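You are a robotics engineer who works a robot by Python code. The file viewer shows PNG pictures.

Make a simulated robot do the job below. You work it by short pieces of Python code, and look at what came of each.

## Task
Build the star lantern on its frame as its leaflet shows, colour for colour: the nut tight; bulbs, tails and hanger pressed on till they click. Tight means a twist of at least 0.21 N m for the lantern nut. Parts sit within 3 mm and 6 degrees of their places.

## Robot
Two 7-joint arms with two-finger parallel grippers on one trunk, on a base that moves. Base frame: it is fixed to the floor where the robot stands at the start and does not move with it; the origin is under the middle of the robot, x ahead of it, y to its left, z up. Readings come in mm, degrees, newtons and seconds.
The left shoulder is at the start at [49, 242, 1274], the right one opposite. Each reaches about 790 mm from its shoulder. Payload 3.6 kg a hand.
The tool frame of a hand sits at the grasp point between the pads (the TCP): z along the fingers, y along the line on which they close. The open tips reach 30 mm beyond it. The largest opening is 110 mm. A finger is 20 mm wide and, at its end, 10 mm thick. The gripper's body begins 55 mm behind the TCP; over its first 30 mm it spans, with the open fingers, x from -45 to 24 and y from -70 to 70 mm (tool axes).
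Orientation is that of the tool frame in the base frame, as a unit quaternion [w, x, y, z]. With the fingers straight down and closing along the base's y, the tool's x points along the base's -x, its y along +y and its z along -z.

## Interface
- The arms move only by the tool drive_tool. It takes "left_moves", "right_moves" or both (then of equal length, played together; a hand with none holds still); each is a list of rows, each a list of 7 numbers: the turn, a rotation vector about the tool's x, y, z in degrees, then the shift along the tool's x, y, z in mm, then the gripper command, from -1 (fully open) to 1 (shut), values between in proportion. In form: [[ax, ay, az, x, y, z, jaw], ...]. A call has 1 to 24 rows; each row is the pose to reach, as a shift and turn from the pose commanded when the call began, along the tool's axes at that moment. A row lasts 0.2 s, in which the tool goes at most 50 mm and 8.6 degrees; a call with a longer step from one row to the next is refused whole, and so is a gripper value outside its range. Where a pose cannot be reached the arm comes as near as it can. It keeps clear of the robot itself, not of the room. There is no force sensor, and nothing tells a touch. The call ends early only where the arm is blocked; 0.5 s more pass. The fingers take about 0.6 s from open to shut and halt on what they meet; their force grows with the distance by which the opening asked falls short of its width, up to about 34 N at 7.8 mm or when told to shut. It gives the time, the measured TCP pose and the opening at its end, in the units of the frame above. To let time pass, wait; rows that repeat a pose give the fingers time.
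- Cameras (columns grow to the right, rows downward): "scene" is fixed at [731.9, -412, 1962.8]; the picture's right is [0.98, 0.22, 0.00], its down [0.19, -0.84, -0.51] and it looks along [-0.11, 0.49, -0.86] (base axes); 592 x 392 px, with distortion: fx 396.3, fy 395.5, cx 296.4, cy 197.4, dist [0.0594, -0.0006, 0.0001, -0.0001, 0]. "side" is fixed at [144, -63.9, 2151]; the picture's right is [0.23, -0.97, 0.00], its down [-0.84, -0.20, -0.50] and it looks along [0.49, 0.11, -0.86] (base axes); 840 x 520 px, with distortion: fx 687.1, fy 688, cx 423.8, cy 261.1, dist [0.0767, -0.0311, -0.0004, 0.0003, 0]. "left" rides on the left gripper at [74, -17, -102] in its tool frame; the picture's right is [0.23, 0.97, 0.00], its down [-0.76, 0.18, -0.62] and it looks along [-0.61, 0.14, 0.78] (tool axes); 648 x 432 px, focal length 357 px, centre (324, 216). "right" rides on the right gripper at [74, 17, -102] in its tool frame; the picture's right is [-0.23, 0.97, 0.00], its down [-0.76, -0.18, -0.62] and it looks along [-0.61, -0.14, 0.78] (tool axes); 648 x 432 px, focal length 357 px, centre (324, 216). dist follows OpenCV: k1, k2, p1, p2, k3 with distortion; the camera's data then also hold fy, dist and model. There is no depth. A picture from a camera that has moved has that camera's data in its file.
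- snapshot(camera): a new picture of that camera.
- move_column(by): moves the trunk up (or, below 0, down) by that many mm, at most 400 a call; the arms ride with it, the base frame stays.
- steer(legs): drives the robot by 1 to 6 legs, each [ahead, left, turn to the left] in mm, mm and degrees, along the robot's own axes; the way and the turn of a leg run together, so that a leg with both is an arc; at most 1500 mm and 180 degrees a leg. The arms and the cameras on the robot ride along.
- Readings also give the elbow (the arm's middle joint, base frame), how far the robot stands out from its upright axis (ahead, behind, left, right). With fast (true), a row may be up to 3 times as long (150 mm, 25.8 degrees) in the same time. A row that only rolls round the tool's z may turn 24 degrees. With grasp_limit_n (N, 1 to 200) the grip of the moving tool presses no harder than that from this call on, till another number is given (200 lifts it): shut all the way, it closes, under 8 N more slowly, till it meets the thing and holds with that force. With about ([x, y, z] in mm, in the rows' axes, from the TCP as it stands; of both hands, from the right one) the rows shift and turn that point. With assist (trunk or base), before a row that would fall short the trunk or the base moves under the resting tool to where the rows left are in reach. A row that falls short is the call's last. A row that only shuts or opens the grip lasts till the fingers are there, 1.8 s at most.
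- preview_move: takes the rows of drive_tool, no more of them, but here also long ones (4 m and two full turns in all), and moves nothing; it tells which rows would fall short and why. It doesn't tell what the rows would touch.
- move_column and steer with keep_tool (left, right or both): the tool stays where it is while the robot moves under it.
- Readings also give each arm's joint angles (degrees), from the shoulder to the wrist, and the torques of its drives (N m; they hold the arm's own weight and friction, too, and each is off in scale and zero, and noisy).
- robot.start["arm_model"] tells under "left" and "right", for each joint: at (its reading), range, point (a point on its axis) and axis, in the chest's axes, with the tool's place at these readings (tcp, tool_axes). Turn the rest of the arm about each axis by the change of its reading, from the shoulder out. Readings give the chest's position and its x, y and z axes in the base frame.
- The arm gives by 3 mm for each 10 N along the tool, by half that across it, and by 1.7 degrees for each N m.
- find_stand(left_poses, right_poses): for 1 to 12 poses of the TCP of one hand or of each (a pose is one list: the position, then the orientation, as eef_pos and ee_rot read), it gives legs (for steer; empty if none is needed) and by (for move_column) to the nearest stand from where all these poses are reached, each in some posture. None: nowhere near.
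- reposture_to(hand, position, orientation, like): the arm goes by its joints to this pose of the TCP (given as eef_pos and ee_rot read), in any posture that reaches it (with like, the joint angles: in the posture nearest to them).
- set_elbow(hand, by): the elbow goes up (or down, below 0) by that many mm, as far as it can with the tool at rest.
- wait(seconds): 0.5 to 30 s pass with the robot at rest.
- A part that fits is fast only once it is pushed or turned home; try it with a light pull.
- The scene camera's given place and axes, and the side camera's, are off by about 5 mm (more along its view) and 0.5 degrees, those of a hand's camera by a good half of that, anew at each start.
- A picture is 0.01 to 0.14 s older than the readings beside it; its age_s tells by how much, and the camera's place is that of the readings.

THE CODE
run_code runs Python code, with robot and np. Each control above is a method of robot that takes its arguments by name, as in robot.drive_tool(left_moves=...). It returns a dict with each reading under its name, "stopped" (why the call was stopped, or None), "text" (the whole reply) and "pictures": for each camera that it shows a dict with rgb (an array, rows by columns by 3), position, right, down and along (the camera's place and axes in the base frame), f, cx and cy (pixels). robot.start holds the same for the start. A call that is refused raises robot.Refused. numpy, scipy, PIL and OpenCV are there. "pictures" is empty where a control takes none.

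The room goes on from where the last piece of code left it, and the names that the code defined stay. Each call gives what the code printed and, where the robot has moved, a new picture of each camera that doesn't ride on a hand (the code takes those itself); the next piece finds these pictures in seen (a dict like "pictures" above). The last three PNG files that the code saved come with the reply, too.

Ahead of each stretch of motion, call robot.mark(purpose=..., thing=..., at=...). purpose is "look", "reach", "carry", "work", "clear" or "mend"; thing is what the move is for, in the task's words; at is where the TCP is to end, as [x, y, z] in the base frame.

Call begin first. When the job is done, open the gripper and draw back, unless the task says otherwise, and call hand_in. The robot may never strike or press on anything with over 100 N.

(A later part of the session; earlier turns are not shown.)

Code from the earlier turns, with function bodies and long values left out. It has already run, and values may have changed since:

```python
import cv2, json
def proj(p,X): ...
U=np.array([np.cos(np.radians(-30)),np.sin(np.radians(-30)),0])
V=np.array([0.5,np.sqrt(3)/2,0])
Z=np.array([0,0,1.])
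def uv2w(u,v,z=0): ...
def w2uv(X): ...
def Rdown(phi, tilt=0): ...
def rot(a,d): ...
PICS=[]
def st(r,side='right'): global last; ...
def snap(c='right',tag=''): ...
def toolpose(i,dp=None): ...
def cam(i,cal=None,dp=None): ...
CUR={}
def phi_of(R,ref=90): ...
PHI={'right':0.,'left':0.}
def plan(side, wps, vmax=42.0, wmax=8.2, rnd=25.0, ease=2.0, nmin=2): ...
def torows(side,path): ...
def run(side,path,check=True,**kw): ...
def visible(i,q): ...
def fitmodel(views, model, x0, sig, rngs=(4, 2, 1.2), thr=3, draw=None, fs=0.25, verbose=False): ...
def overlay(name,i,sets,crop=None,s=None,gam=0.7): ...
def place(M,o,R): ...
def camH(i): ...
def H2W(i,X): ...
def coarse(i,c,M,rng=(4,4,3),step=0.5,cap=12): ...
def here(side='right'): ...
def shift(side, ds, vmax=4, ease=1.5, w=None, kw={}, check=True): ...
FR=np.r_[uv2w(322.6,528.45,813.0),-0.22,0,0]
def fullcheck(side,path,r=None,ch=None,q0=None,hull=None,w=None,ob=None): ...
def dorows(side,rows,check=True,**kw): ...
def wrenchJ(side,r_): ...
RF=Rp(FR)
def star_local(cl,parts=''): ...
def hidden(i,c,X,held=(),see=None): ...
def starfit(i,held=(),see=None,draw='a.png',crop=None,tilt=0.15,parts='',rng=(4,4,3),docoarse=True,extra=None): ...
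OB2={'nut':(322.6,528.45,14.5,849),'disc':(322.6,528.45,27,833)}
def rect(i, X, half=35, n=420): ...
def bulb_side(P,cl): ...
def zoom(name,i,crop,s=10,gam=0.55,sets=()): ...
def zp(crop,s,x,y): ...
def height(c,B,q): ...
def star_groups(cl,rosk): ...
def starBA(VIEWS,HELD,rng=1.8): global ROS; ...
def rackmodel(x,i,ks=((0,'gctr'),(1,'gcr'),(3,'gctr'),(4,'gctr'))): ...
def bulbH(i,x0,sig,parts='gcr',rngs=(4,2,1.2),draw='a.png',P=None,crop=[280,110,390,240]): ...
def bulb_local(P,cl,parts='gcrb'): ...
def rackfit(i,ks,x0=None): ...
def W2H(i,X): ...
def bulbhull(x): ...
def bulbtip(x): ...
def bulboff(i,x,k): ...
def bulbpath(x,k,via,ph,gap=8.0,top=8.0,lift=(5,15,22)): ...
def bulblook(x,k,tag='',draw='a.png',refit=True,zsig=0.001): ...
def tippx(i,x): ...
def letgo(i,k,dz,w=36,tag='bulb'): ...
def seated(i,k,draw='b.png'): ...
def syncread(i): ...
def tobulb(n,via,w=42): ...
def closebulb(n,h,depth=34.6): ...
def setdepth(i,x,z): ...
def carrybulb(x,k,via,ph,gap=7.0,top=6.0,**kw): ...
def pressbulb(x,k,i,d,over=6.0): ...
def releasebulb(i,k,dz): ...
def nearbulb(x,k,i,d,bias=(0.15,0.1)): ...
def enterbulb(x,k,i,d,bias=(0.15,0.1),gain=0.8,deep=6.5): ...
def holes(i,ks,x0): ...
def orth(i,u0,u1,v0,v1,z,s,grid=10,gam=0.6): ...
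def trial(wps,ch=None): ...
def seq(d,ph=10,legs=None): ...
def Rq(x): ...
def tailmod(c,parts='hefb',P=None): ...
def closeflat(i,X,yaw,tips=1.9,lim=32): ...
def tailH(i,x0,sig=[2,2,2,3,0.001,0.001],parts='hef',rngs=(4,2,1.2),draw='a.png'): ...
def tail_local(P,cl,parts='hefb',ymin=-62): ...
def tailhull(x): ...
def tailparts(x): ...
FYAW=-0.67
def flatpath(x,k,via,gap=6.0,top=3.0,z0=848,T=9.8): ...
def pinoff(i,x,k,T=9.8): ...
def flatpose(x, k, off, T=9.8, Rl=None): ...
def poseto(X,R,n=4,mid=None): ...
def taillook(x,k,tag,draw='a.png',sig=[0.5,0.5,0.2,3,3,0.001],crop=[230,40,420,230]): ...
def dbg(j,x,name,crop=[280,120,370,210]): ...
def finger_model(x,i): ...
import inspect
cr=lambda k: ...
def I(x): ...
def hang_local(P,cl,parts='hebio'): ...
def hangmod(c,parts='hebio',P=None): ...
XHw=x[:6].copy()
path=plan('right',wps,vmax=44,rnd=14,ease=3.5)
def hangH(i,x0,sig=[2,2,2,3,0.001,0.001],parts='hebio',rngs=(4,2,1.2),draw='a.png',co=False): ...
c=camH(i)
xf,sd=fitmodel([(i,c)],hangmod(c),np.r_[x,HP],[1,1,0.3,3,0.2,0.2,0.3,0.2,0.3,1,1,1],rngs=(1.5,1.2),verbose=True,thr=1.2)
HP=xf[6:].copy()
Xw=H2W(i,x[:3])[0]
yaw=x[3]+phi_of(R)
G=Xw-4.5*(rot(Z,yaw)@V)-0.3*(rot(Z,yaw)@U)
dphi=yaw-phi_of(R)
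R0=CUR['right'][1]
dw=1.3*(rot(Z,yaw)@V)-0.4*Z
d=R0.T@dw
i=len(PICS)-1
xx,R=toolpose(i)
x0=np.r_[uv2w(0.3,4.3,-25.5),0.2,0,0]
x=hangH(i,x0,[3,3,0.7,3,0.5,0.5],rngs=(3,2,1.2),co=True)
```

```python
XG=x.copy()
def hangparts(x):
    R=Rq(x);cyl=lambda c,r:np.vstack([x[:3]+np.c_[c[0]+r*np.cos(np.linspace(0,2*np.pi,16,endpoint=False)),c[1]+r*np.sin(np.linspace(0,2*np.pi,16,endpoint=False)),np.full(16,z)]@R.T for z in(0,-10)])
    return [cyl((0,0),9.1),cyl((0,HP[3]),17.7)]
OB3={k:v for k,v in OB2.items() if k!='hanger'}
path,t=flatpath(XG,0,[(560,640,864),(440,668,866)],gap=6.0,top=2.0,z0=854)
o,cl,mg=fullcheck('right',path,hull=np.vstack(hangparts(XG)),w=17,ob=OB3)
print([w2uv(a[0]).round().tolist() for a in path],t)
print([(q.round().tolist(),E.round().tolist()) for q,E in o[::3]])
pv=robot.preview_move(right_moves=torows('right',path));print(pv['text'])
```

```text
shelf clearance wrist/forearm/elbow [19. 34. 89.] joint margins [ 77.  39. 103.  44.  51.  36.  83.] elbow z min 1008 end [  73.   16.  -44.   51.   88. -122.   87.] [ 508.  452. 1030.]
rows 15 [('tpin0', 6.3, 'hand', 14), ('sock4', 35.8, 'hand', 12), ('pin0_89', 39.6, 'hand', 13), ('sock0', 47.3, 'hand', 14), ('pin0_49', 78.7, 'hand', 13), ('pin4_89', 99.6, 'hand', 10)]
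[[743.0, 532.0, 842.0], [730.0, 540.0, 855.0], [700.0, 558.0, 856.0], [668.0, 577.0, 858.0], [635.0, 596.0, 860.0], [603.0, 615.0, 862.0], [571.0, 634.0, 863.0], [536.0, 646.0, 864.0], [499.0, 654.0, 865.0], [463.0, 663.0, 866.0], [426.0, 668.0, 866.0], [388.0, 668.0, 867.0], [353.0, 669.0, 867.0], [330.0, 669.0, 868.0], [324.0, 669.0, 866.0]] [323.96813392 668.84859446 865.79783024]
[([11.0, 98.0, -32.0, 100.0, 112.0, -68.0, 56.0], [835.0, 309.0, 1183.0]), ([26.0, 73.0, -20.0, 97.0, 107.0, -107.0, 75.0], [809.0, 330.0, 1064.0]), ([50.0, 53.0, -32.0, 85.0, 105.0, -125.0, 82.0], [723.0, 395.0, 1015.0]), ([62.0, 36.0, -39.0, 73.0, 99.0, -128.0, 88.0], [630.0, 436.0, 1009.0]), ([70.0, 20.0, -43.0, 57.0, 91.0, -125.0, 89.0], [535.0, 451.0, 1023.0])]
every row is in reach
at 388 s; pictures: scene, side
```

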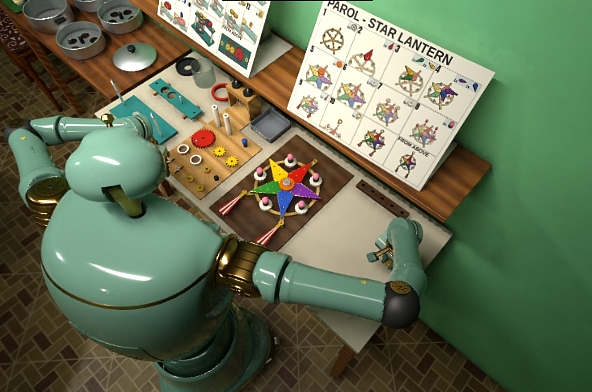

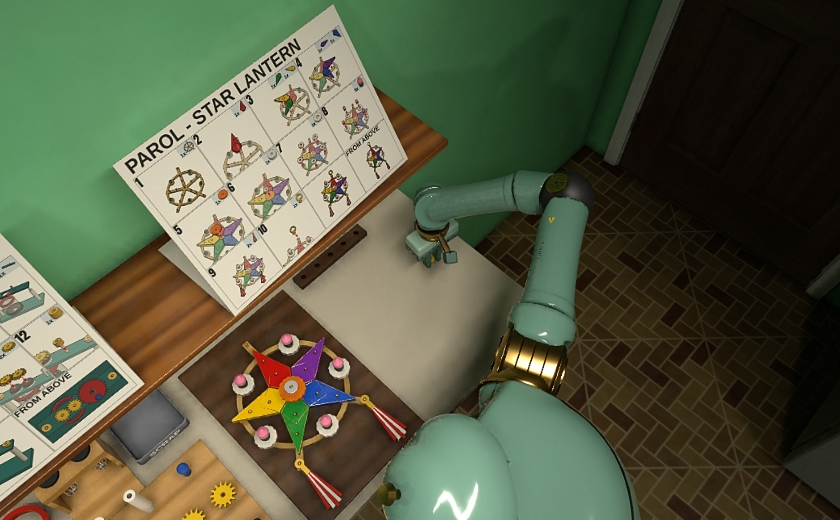

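```python
c=here();ph=FYAW-XG[3]
path=plan('right',[(c[0],c[1],854,PHI['right'],0),(560,640,864,ph,0),(440,668,866,ph,0),(t[0],t[1],t[2]+2,ph,0),(*t,ph,0)],rnd=18,vmax=35,ease=3)
o,cl,mg=fullcheck('right',path,hull=np.vstack(hangparts(XG)),w=17,ob=OB3);assert cl>4
robot.mark(purpose='carry',thing='hanger',at=path[-1][0].tolist())
r=run('right',path)
def hanglook(x,tag,sig=[0.5,0.5,0.4,2,2,0.5]):
    p=snap('right',tag);i=len(PICS)-1
    x2=hangH(i,x,sig,rngs=(2,1.5,1.2),draw='b.png')
    starfit(i,hangparts(x2),None,draw='a.png')
    d=pinoff(i,x2,0);xx,R=toolpose(i);Rw=R@Rdown(0).T@Rq(x2);e=Rw[:,1]
    print('offset',d.round(2),'gap',round(d[2]+11.7,2),'yaw vs frame',round(np.degrees(np.arctan2(-e@U,e@V))-FYAW,2),'pitch (ring up)',round(np.degrees(np.arcsin(e[2])),2),'actual-cmd',w2uv(xx-CUR['right'][0]).round(2),last['right_joint torques']);return i,x2,d
i,x,d=hanglook(XG,'hanger hover')
```

```text
shelf clearance wrist/forearm/elbow [20. 34. 89.] joint margins [ 77.  39. 102.  44.  51.  36.  83.] elbow z min 1009 end [  73.   16.  -45.   51.   88. -122.   87.] [ 508.  452. 1031.]
rows 17 [('tpin0', 6.3, 'hand', 16), ('sock4', 35.9, 'hand', 14), ('pin0_89', 39.5, 'hand', 15), ('sock0', 47.3, 'hand', 16), ('pin0_49', 78.7, 'hand', 15), ('pin4_89', 100.1, 'hand', 12)]
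right t 392.0 stop None tcp [322.8 668.8 863.4] phi -0.67 zax [ 0.18 -0.37] w 16.6 q [73.1, 16.8, -47.4, 53.1, 90.9, -121.9, 88.6] elb [ 517.  453. 1034.]
pic 207 right hanger hover
n 60 mad 0.154 inl 0.95
hanger in hand [  0.19   4.98 -24.87] [ 0.2  -0.25 -0.42] sd [0.09 0.1  0.21 0.15 0.17 0.37]
Traceback (most recent call last):
  File "code261", line 12, in <module>
    i,x,d=hanglook(XG,'hanger hover')
          ~~~~~~~~^^^^^^^^^^^^^^^^^^^
  File "code261", line 9, in hanglook
    starfit(i,hangparts(x2),None,draw='a.png')
    ~~~~~~~^^^^^^^^^^^^^^^^^^^^^^^^^^^^^^^^^^^
  File "code122", line 36, in starfit
    hid=hidden(i,c,np.vstack([m[0] for m in W]),hs,ss);M2=[];n=0
  File "code122", line 29, in hidden
    h[k]|=a
TypeError: ufunc 'bitwise_or' not supported for the input types, and the inputs could not be safely coerced to any supported types according to the casting rule ''safe''
at 392 s; pictures: scene, side, b.png
```

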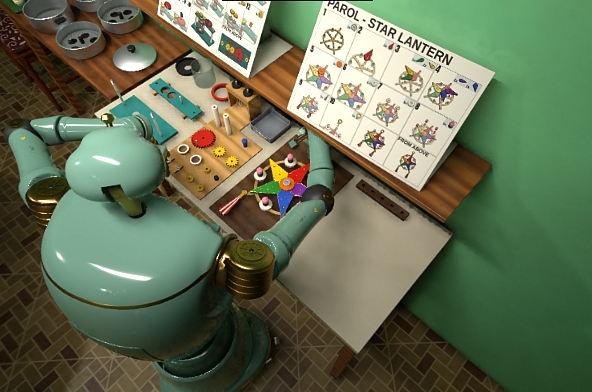

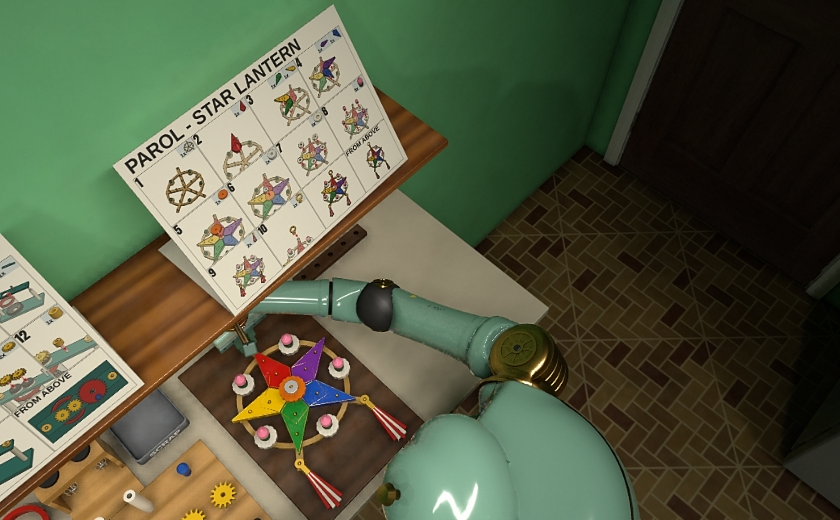

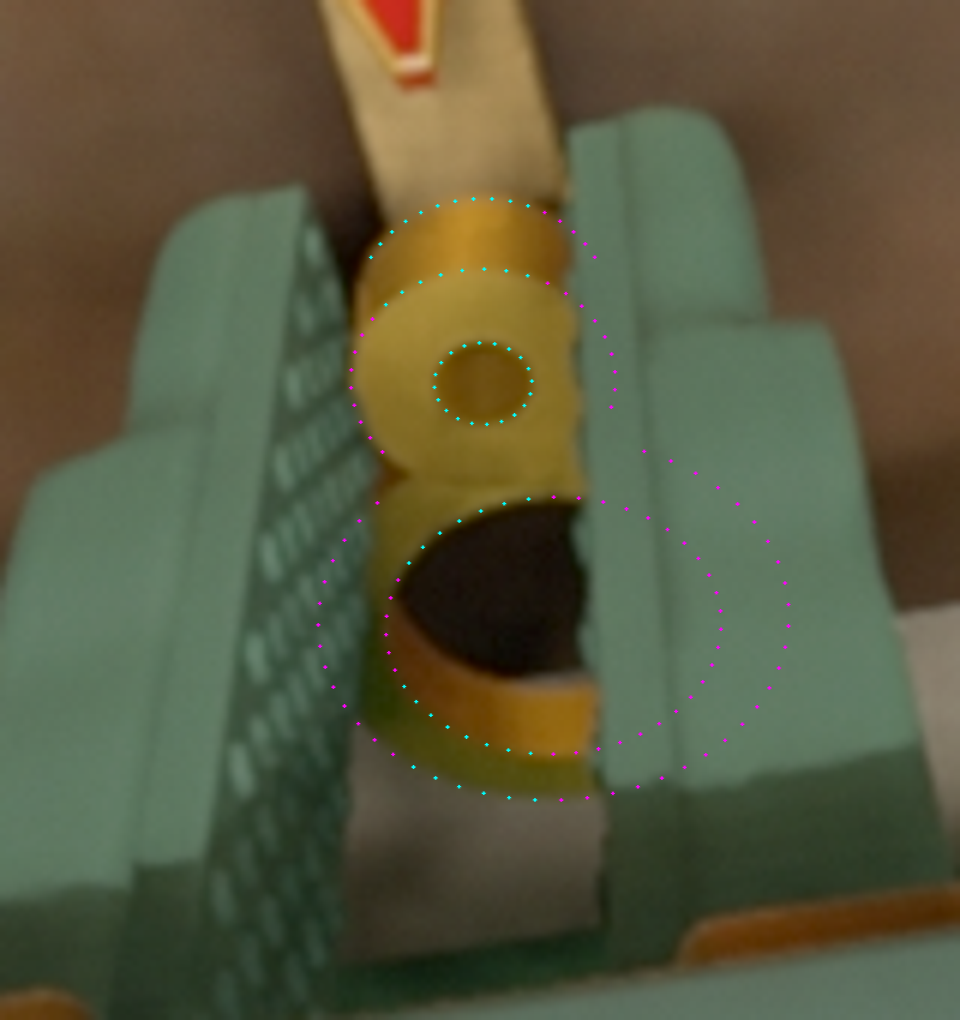

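```python
src=inspect.getsource(hidden);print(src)
exec(src.replace('h[k]|=a','h[k]|=np.asarray(a,bool)'),globals())
XG=(XG+np.r_[uv2w(0.19,4.98,-24.87),0.2,-0.25,-0.42]*1.0)/2 if False else XG
def hanglook(tag,new=True,i=None):
    if new: snap('right',tag);i=len(PICS)-1
    x2=hangH(i,XG,[0.4,0.4,0.4,1.5,1.5,0.3],rngs=(2,1.5,1.2),draw='b.png')
    starfit(i,hangparts(x2),None,draw='a.png')
    d=pinoff(i,x2,0);xx,R=toolpose(i);Rw=R@Rdown(0).T@Rq(x2);e=Rw[:,1]
    print('offset',d.round(2),'with XG',pinoff(i,XG,0).round(2),'gap',round(d[2]+11.7,2),'yaw vs frame',round(np.degrees(np.arctan2(-e@U,e@V))-FYAW,2),'pitch (ring up)',round(np.degrees(np.arcsin(e[2])),2),'actual-cmd',w2uv(xx-CUR['right'][0]).round(2),last['right_joint torques']);return i,x2,d
i,x,d=hanglook('',False,207)
```

```text
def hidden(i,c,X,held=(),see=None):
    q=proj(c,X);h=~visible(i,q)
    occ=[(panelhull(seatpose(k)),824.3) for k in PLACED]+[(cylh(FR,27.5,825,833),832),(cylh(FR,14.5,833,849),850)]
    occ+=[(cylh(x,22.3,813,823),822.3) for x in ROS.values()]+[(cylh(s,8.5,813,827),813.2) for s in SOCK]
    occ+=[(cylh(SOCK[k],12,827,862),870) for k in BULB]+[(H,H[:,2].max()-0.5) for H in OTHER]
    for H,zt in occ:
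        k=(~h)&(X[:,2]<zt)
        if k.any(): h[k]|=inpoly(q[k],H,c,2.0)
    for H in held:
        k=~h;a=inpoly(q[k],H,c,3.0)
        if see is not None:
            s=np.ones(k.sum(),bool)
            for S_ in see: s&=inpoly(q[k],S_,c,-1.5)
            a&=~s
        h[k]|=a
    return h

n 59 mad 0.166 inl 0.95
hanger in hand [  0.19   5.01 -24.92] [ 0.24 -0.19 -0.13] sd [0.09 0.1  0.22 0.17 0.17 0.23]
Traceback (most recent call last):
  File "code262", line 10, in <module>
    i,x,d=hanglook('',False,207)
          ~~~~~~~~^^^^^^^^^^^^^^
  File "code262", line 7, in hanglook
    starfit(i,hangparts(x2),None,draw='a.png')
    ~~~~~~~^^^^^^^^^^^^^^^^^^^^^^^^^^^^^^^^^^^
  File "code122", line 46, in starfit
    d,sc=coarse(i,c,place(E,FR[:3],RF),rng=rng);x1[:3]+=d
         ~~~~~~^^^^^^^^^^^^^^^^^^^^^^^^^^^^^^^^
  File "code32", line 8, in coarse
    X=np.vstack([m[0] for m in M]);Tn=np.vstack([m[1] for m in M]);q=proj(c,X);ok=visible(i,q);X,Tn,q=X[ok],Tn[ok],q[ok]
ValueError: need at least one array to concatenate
at 392 s; pictures: b.png
```

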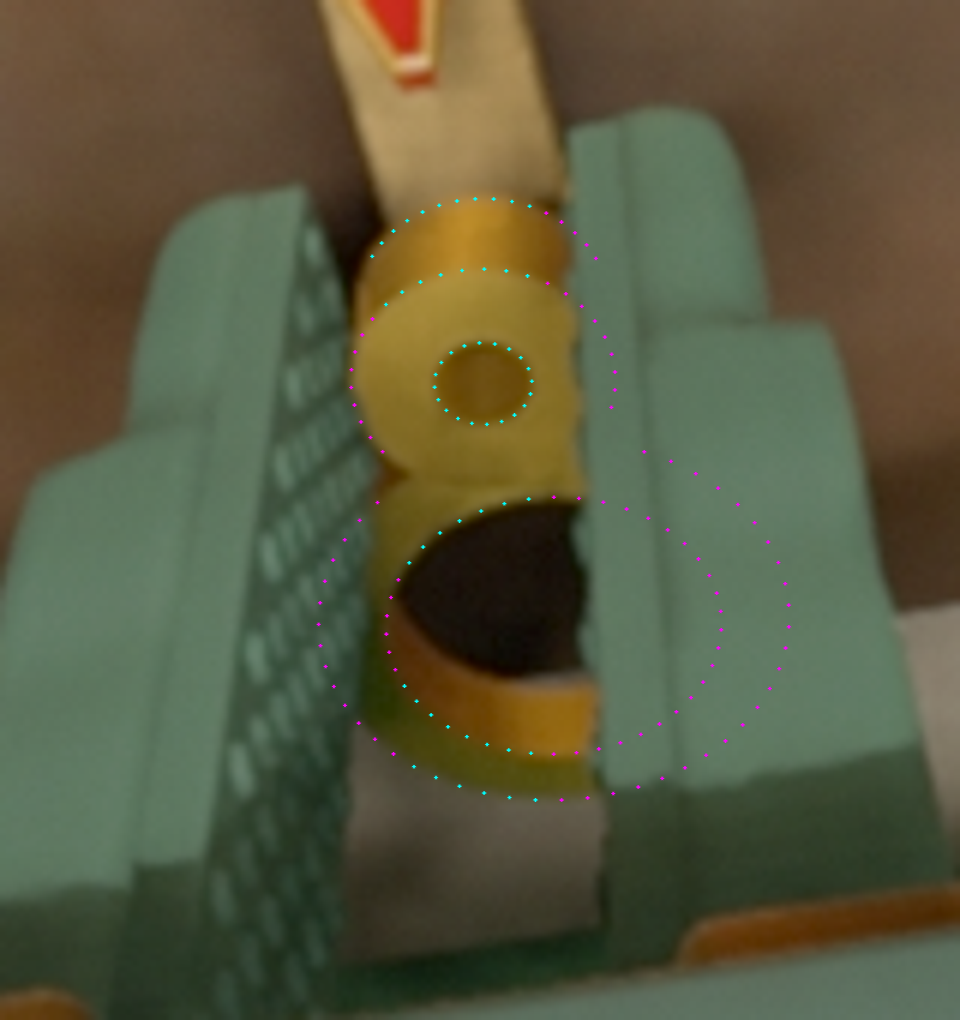

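```python
i=207;c=cam(i);M=star_local(RF.T@(c['position']-FR[:3]),'');W=place(M,FR[:3],RF);X=np.vstack([m[0] for m in W]);q=proj(c,X);print(len(X),visible(i,q).sum())
overlay('a.png',i,[(q[visible(i,q)],(0,255,255))],crop=[0,0,648,432],s=2)
```

```text
1701 268
at 392 s; pictures: a.png
```

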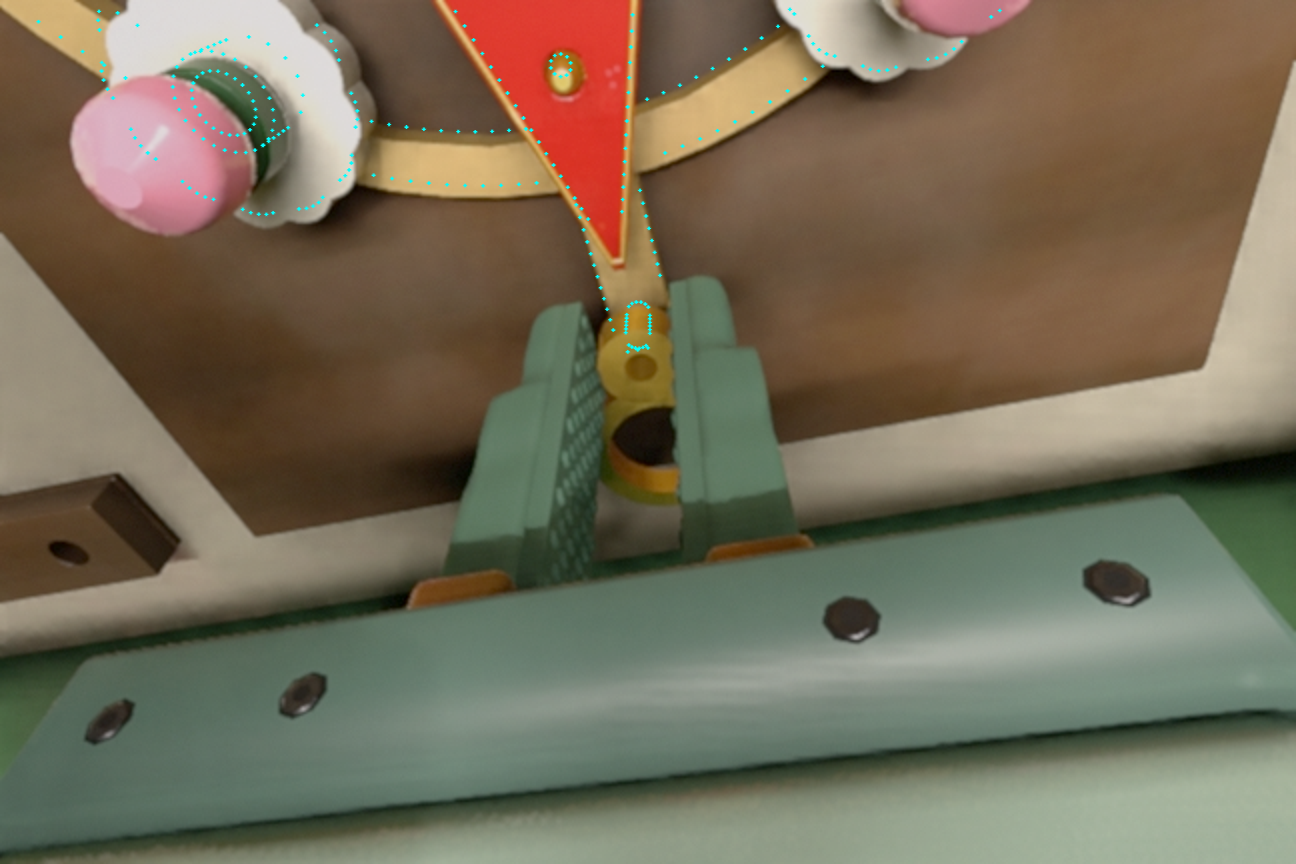

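```python
def inpoly(q,X,c,dil=2.0):
    X=np.asarray(X);dd=(X-c['position'])@c['along'];f=dd>25
    if not f.any() or len(q)==0: return np.zeros(len(q),bool)
    if not f.all():
        ex=[X[a]+(X[b]-X[a])*(dd[a]-25)/(dd[a]-dd[b]) for a in np.where(f)[0] for b in np.where(~f)[0]];X=np.vstack([X[f],ex])
    h=cv2.convexHull(np.float32(proj(c,X)))
    return np.array([cv2.pointPolygonTest(h,(float(a[0]),float(a[1])),True)>-dil for a in q],bool)
_vis=visible
i,x,d=hanglook('',False,207)
```

```text
n 59 mad 0.166 inl 0.95
hanger in hand [  0.19   5.01 -24.92] [ 0.24 -0.19 -0.13] sd [0.09 0.1  0.22 0.17 0.17 0.23]
sd [0.05 0.04 0.23 0.03 0.1  0.09]
n 143 mad 0.278 inl 0.94
hand [323.11 666.87 862.3 ] -1.28 dp [ 0.05 -2.12 -0.29] [ 0.03 -0.03 -0.58]
offset [-0.81 -2.49  2.85] with XG [-0.79 -2.13  2.48] gap 14.55 yaw vs frame -0.37 pitch (ring up) -0.51 actual-cmd [-0.86 -1.98 -3.5 ] [18.38, 1.53, 5.71, 3.88, -0.15, -0.06, -0.19]
at 392 s; pictures: b.png, a.png
```

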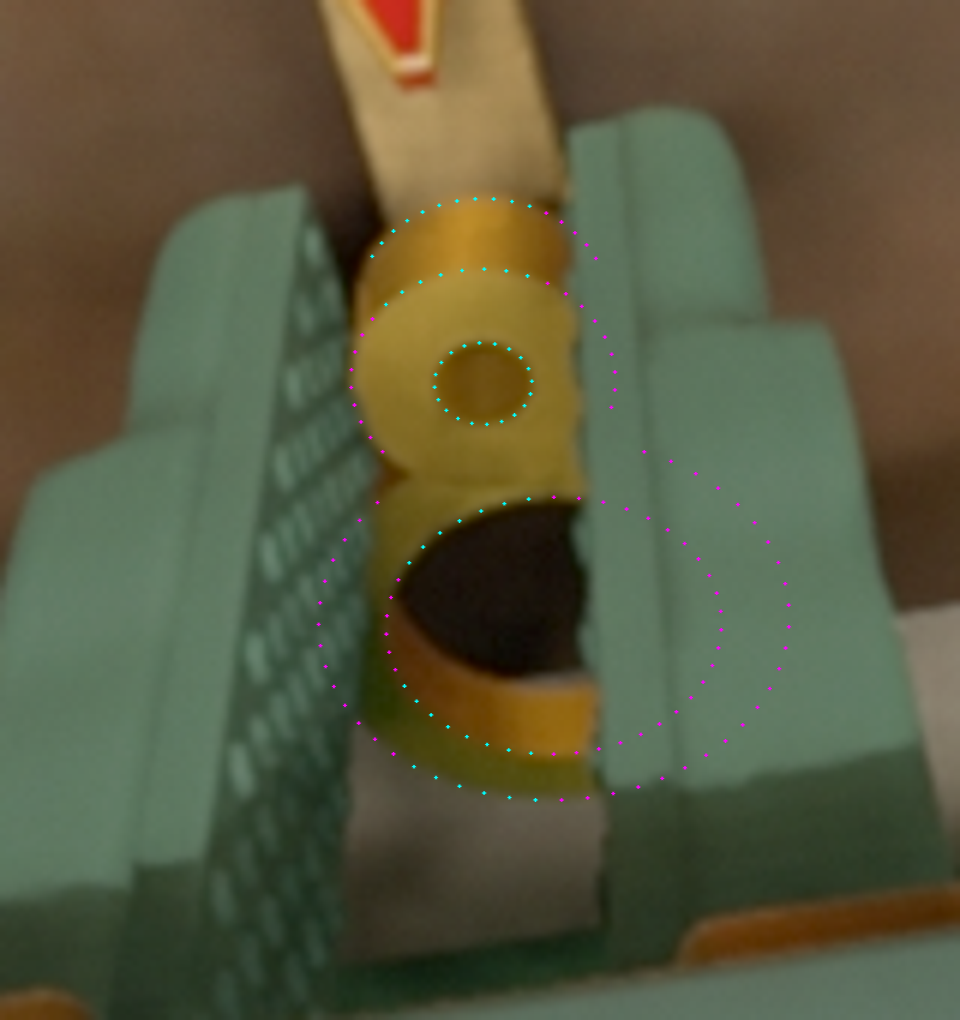

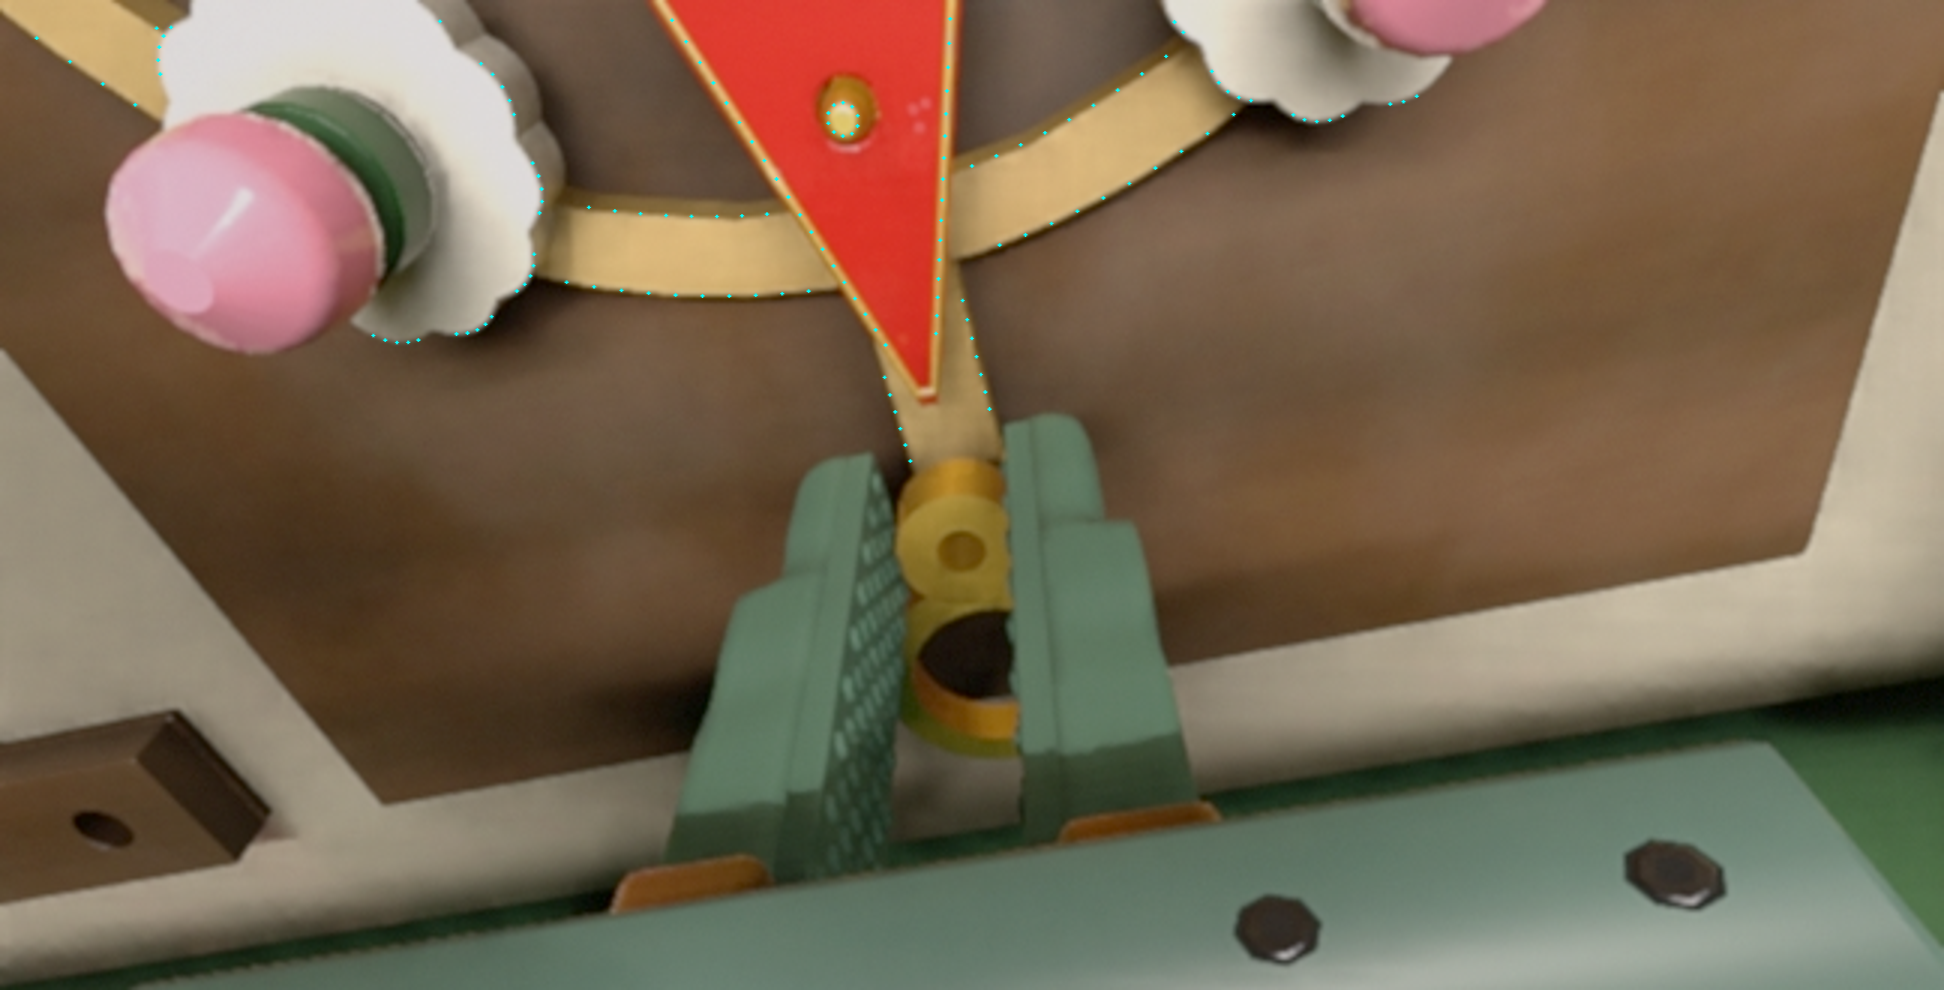

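```python
robot.mark(purpose='carry',thing='hanger',at=uv2w(*(here()+[0.6,2.1,-1.5])).tolist())
r=shift('right',[[0.6,2.1,-1.5]],vmax=3)
i,x,d=hanglook('hanger near')
```

```text
right t 392.7 stop None tcp [322.4 671.1 862.7] phi -0.57 zax [ 0.18 -0.37] w 16.6 q [73.5, 16.3, -47.3, 51.6, 90.3, -121.3, 87.4] elb [ 511.  454. 1034.]
pic 208 right hanger near
n 60 mad 0.164 inl 0.93
hanger in hand [  0.21   5.07 -25.04] [ 0.42 -0.25 -0.07] sd [0.08 0.09 0.19 0.16 0.15 0.2 ]
sd [0.06 0.04 0.25 0.03 0.11 0.09]
n 138 mad 0.292 inl 0.93
hand [323.5  669.79 861.61] -1.25 dp [ 0.32 -1.3  -0.91] [ 0.01 -0.01 -0.61]
offset [-0.35  0.47  2.04] with XG [-0.34  0.78  1.79] gap 13.74 yaw vs frame -0.16 pitch (ring up) -0.58 actual-cmd [-1.06 -1.16 -2.69] [18.88, 0.81, 5.35, 3.89, -0.26, 0.03, -0.17]
at 393 s; pictures: scene, side, b.png, a.png
```

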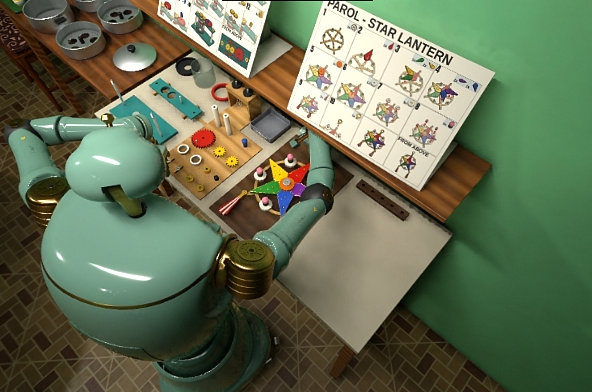

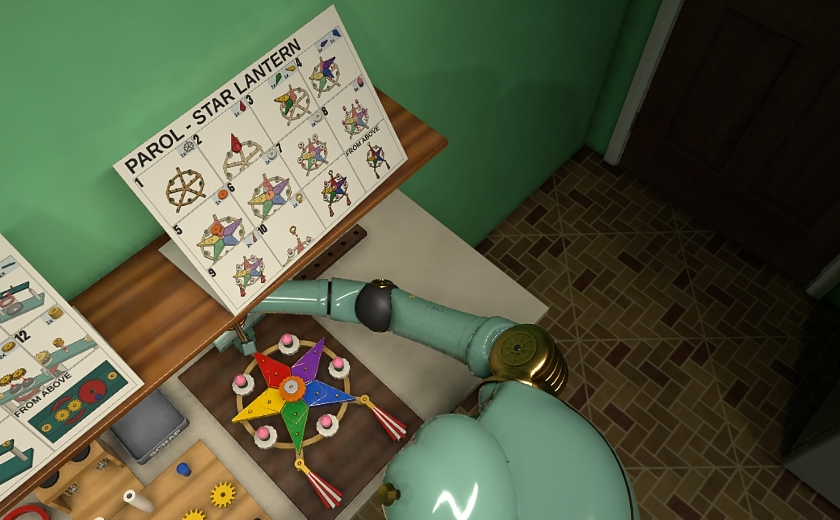

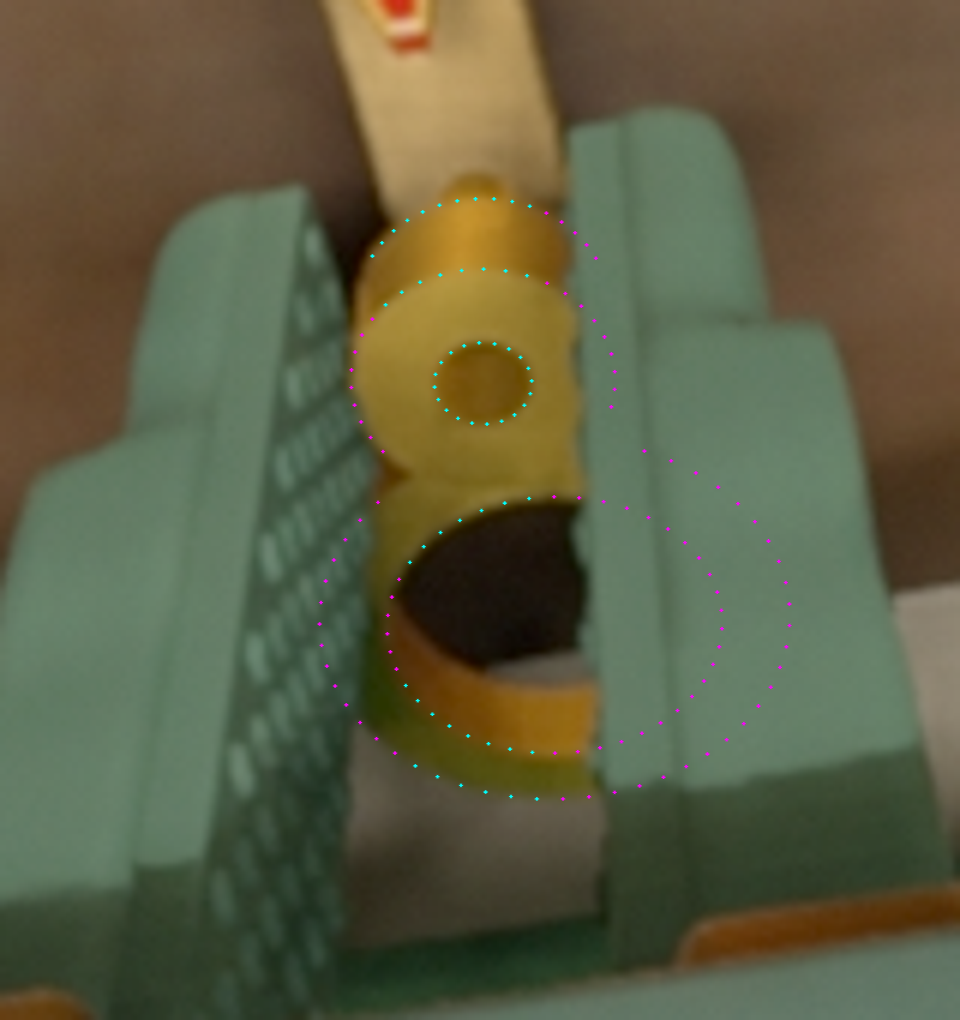

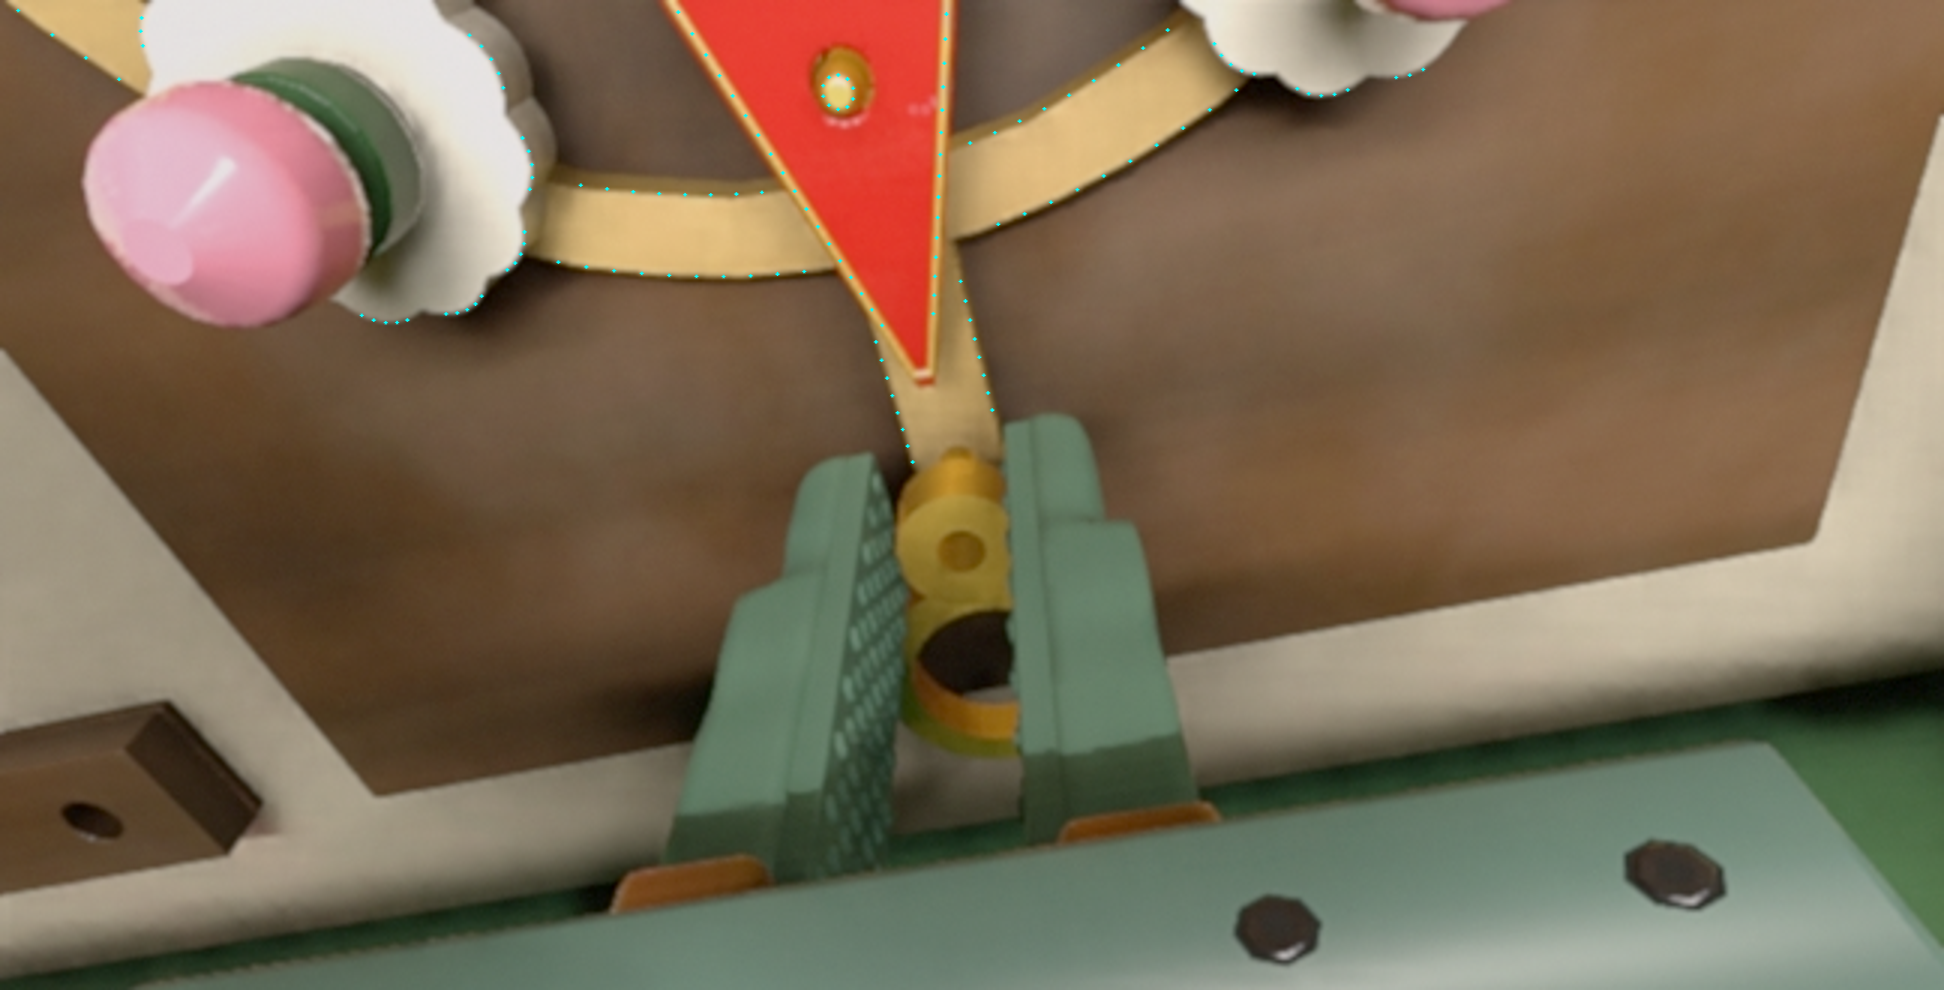

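```python
robot.mark(purpose='carry',thing='hanger',at=uv2w(*(here()+[0.3,-0.5,-7.5])).tolist())
r=shift('right',[[0.3,-0.5,-2.0],[0.3,-0.5,-7.5]],vmax=3)
i,x,d=hanglook('hanger on')
```

```text
right t 393.8 stop None tcp [323.1 669.1 856.2] phi -0.67 zax [ 0.18 -0.37] w 16.6 q [73.0, 16.2, -47.5, 51.3, 89.5, -120.1, 86.7] elb [ 513.  451. 1030.]
pic 209 right hanger on
n 60 mad 0.144 inl 0.98
hanger in hand [  0.28   5.19 -25.23] [ 0.52  0.09 -0.03] sd [0.07 0.07 0.15 0.14 0.13 0.17]
sd [0.05 0.04 0.2  0.03 0.1  0.08]
n 136 mad 0.273 inl 0.88
hand [323.45 668.99 855.42] -1.29 dp [ 0.63 -1.12 -0.27] [-0.01  0.01 -0.59]
offset [-0.38 -0.18 -4.35] with XG [-0.44 -0.05 -4.41] gap 7.35 yaw vs frame -0.1 pitch (ring up) -0.28 actual-cmd [-1.42 -1.46 -1.38] [18.86, 1.38, 5.57, 3.49, -0.24, 0.0, -0.22]
at 394 s; pictures: scene, side, b.png, a.png
```

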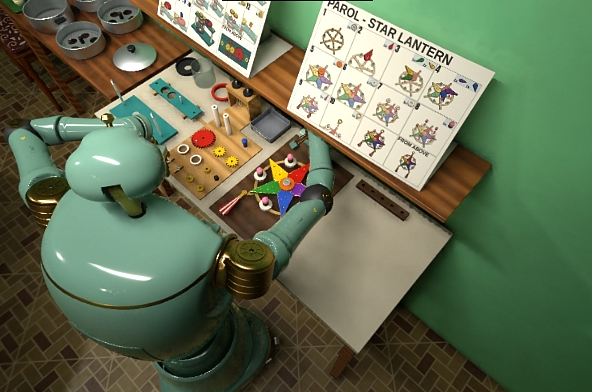

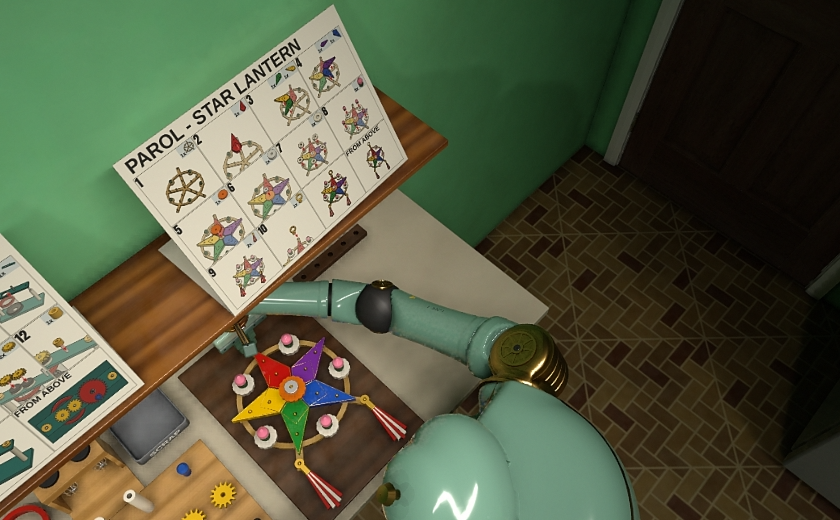

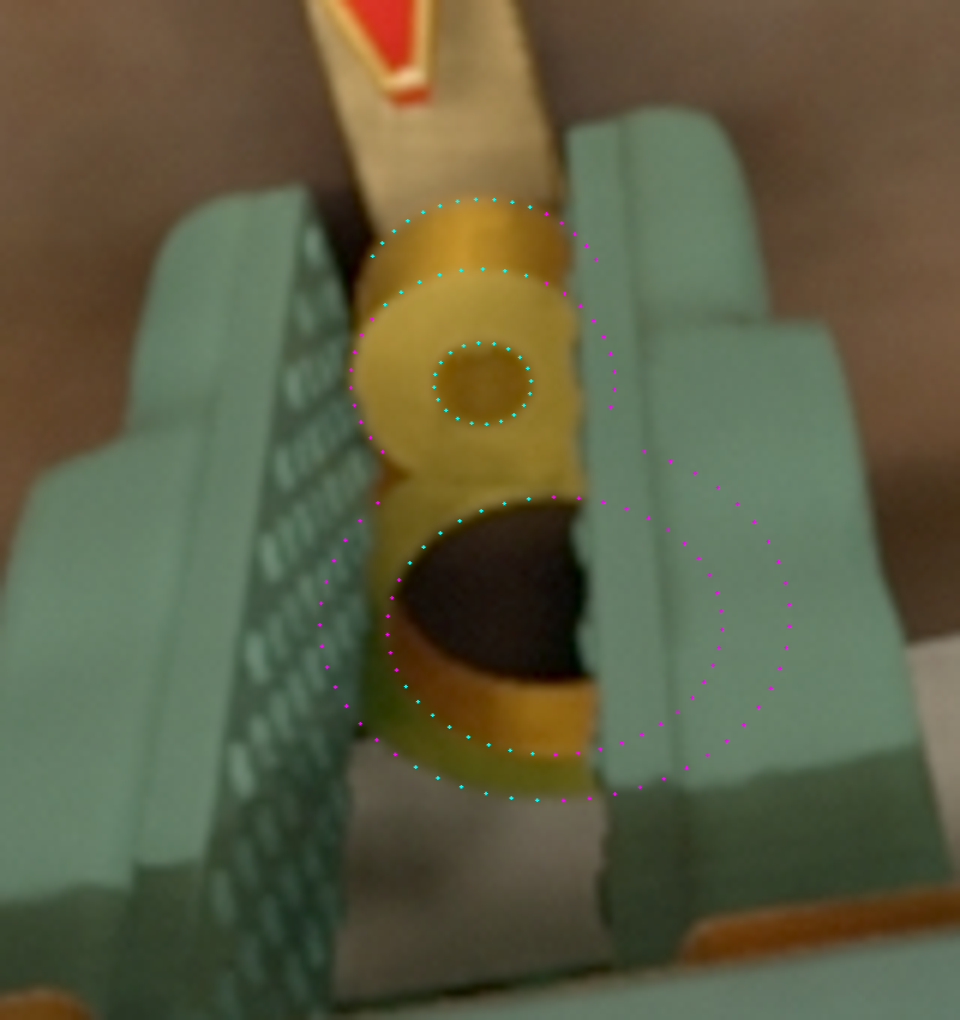

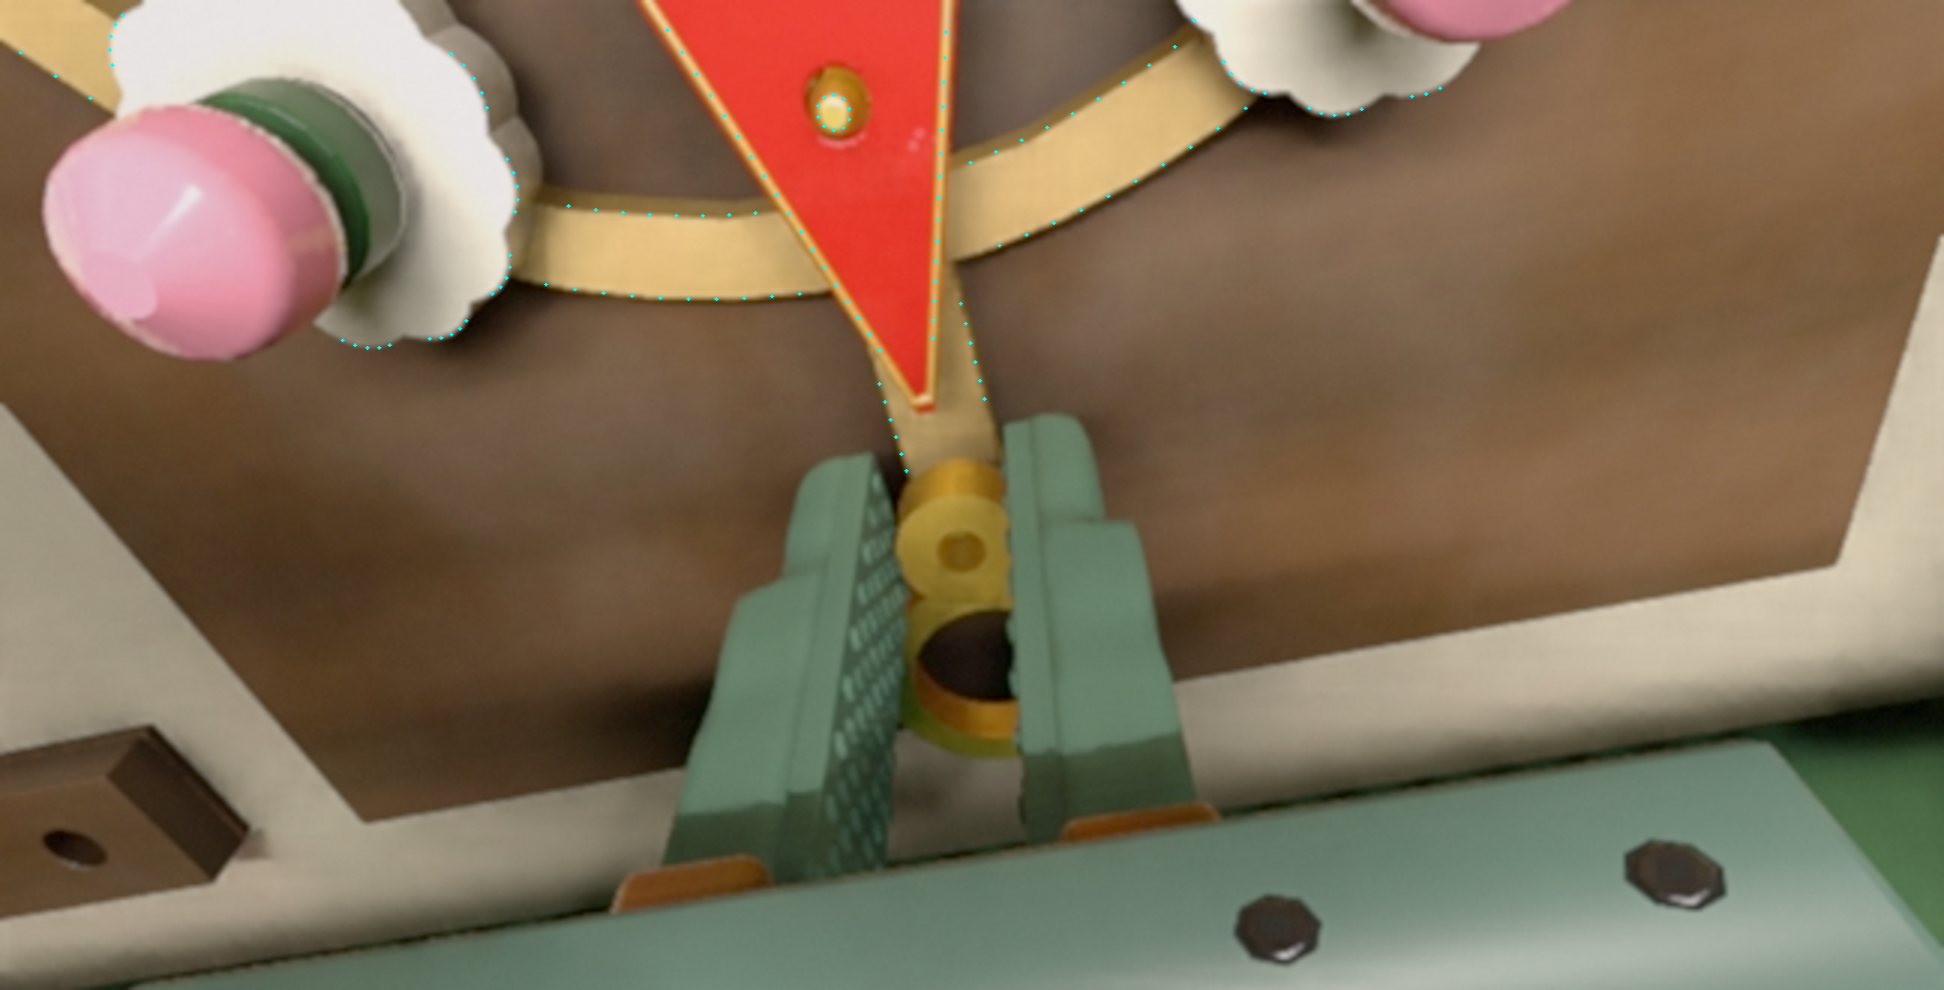

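```python
tq0=np.array(last['right_joint torques'])
robot.mark(purpose='work',thing='hanger',at=uv2w(*(here()+[0.2,0,-7.4])).tolist())
r=shift('right',[[0.2,0,-14.2]],vmax=4)
i,x,d=hanglook('hanger pressed');ip=i
J=wrenchJ('right',last);dt=np.array(last['right_joint torques'])-tq0
print(np.linalg.lstsq(J[:3].T[:4]/ (1000 if np.abs(J[:3]).max()>5 else 1),dt[:4],rcond=None)[0].round(1))
```

```text
right t 395.1 stop None tcp [323.6 669.4 849.5] phi -0.92 zax [-0.06 -0.1 ] w 16.6 q [72.4, 16.0, -47.6, 50.4, 87.9, -118.0, 85.1] elb [ 512.  452. 1027.]
pic 210 right hanger pressed
n 60 mad 0.152 inl 0.93
hanger in hand [  0.21   5.06 -24.94] [ 0.43 -0.19  0.01] sd [0.08 0.07 0.17 0.12 0.14 0.17]
sd [0.05 0.04 0.22 0.03 0.11 0.08]
n 134 mad 0.306 inl 0.84
hand [323.94 668.52 848.06] -1.25 dp [ 0.21 -1.66 -0.78] [-0.    0.06 -0.4 ]
offset [ -0.08  -0.62 -11.38] with XG [ -0.06  -0.3  -11.74] gap 0.32 yaw vs frame -0.15 pitch (ring up) -0.21 actual-cmd [-1.12 -1.93  5.46] [10.86, 0.34, 2.84, 0.56, -0.28, 0.33, -0.23]
[ -6.8  10.2 -21.1]
at 395 s; pictures: scene, side, b.png, a.png
```

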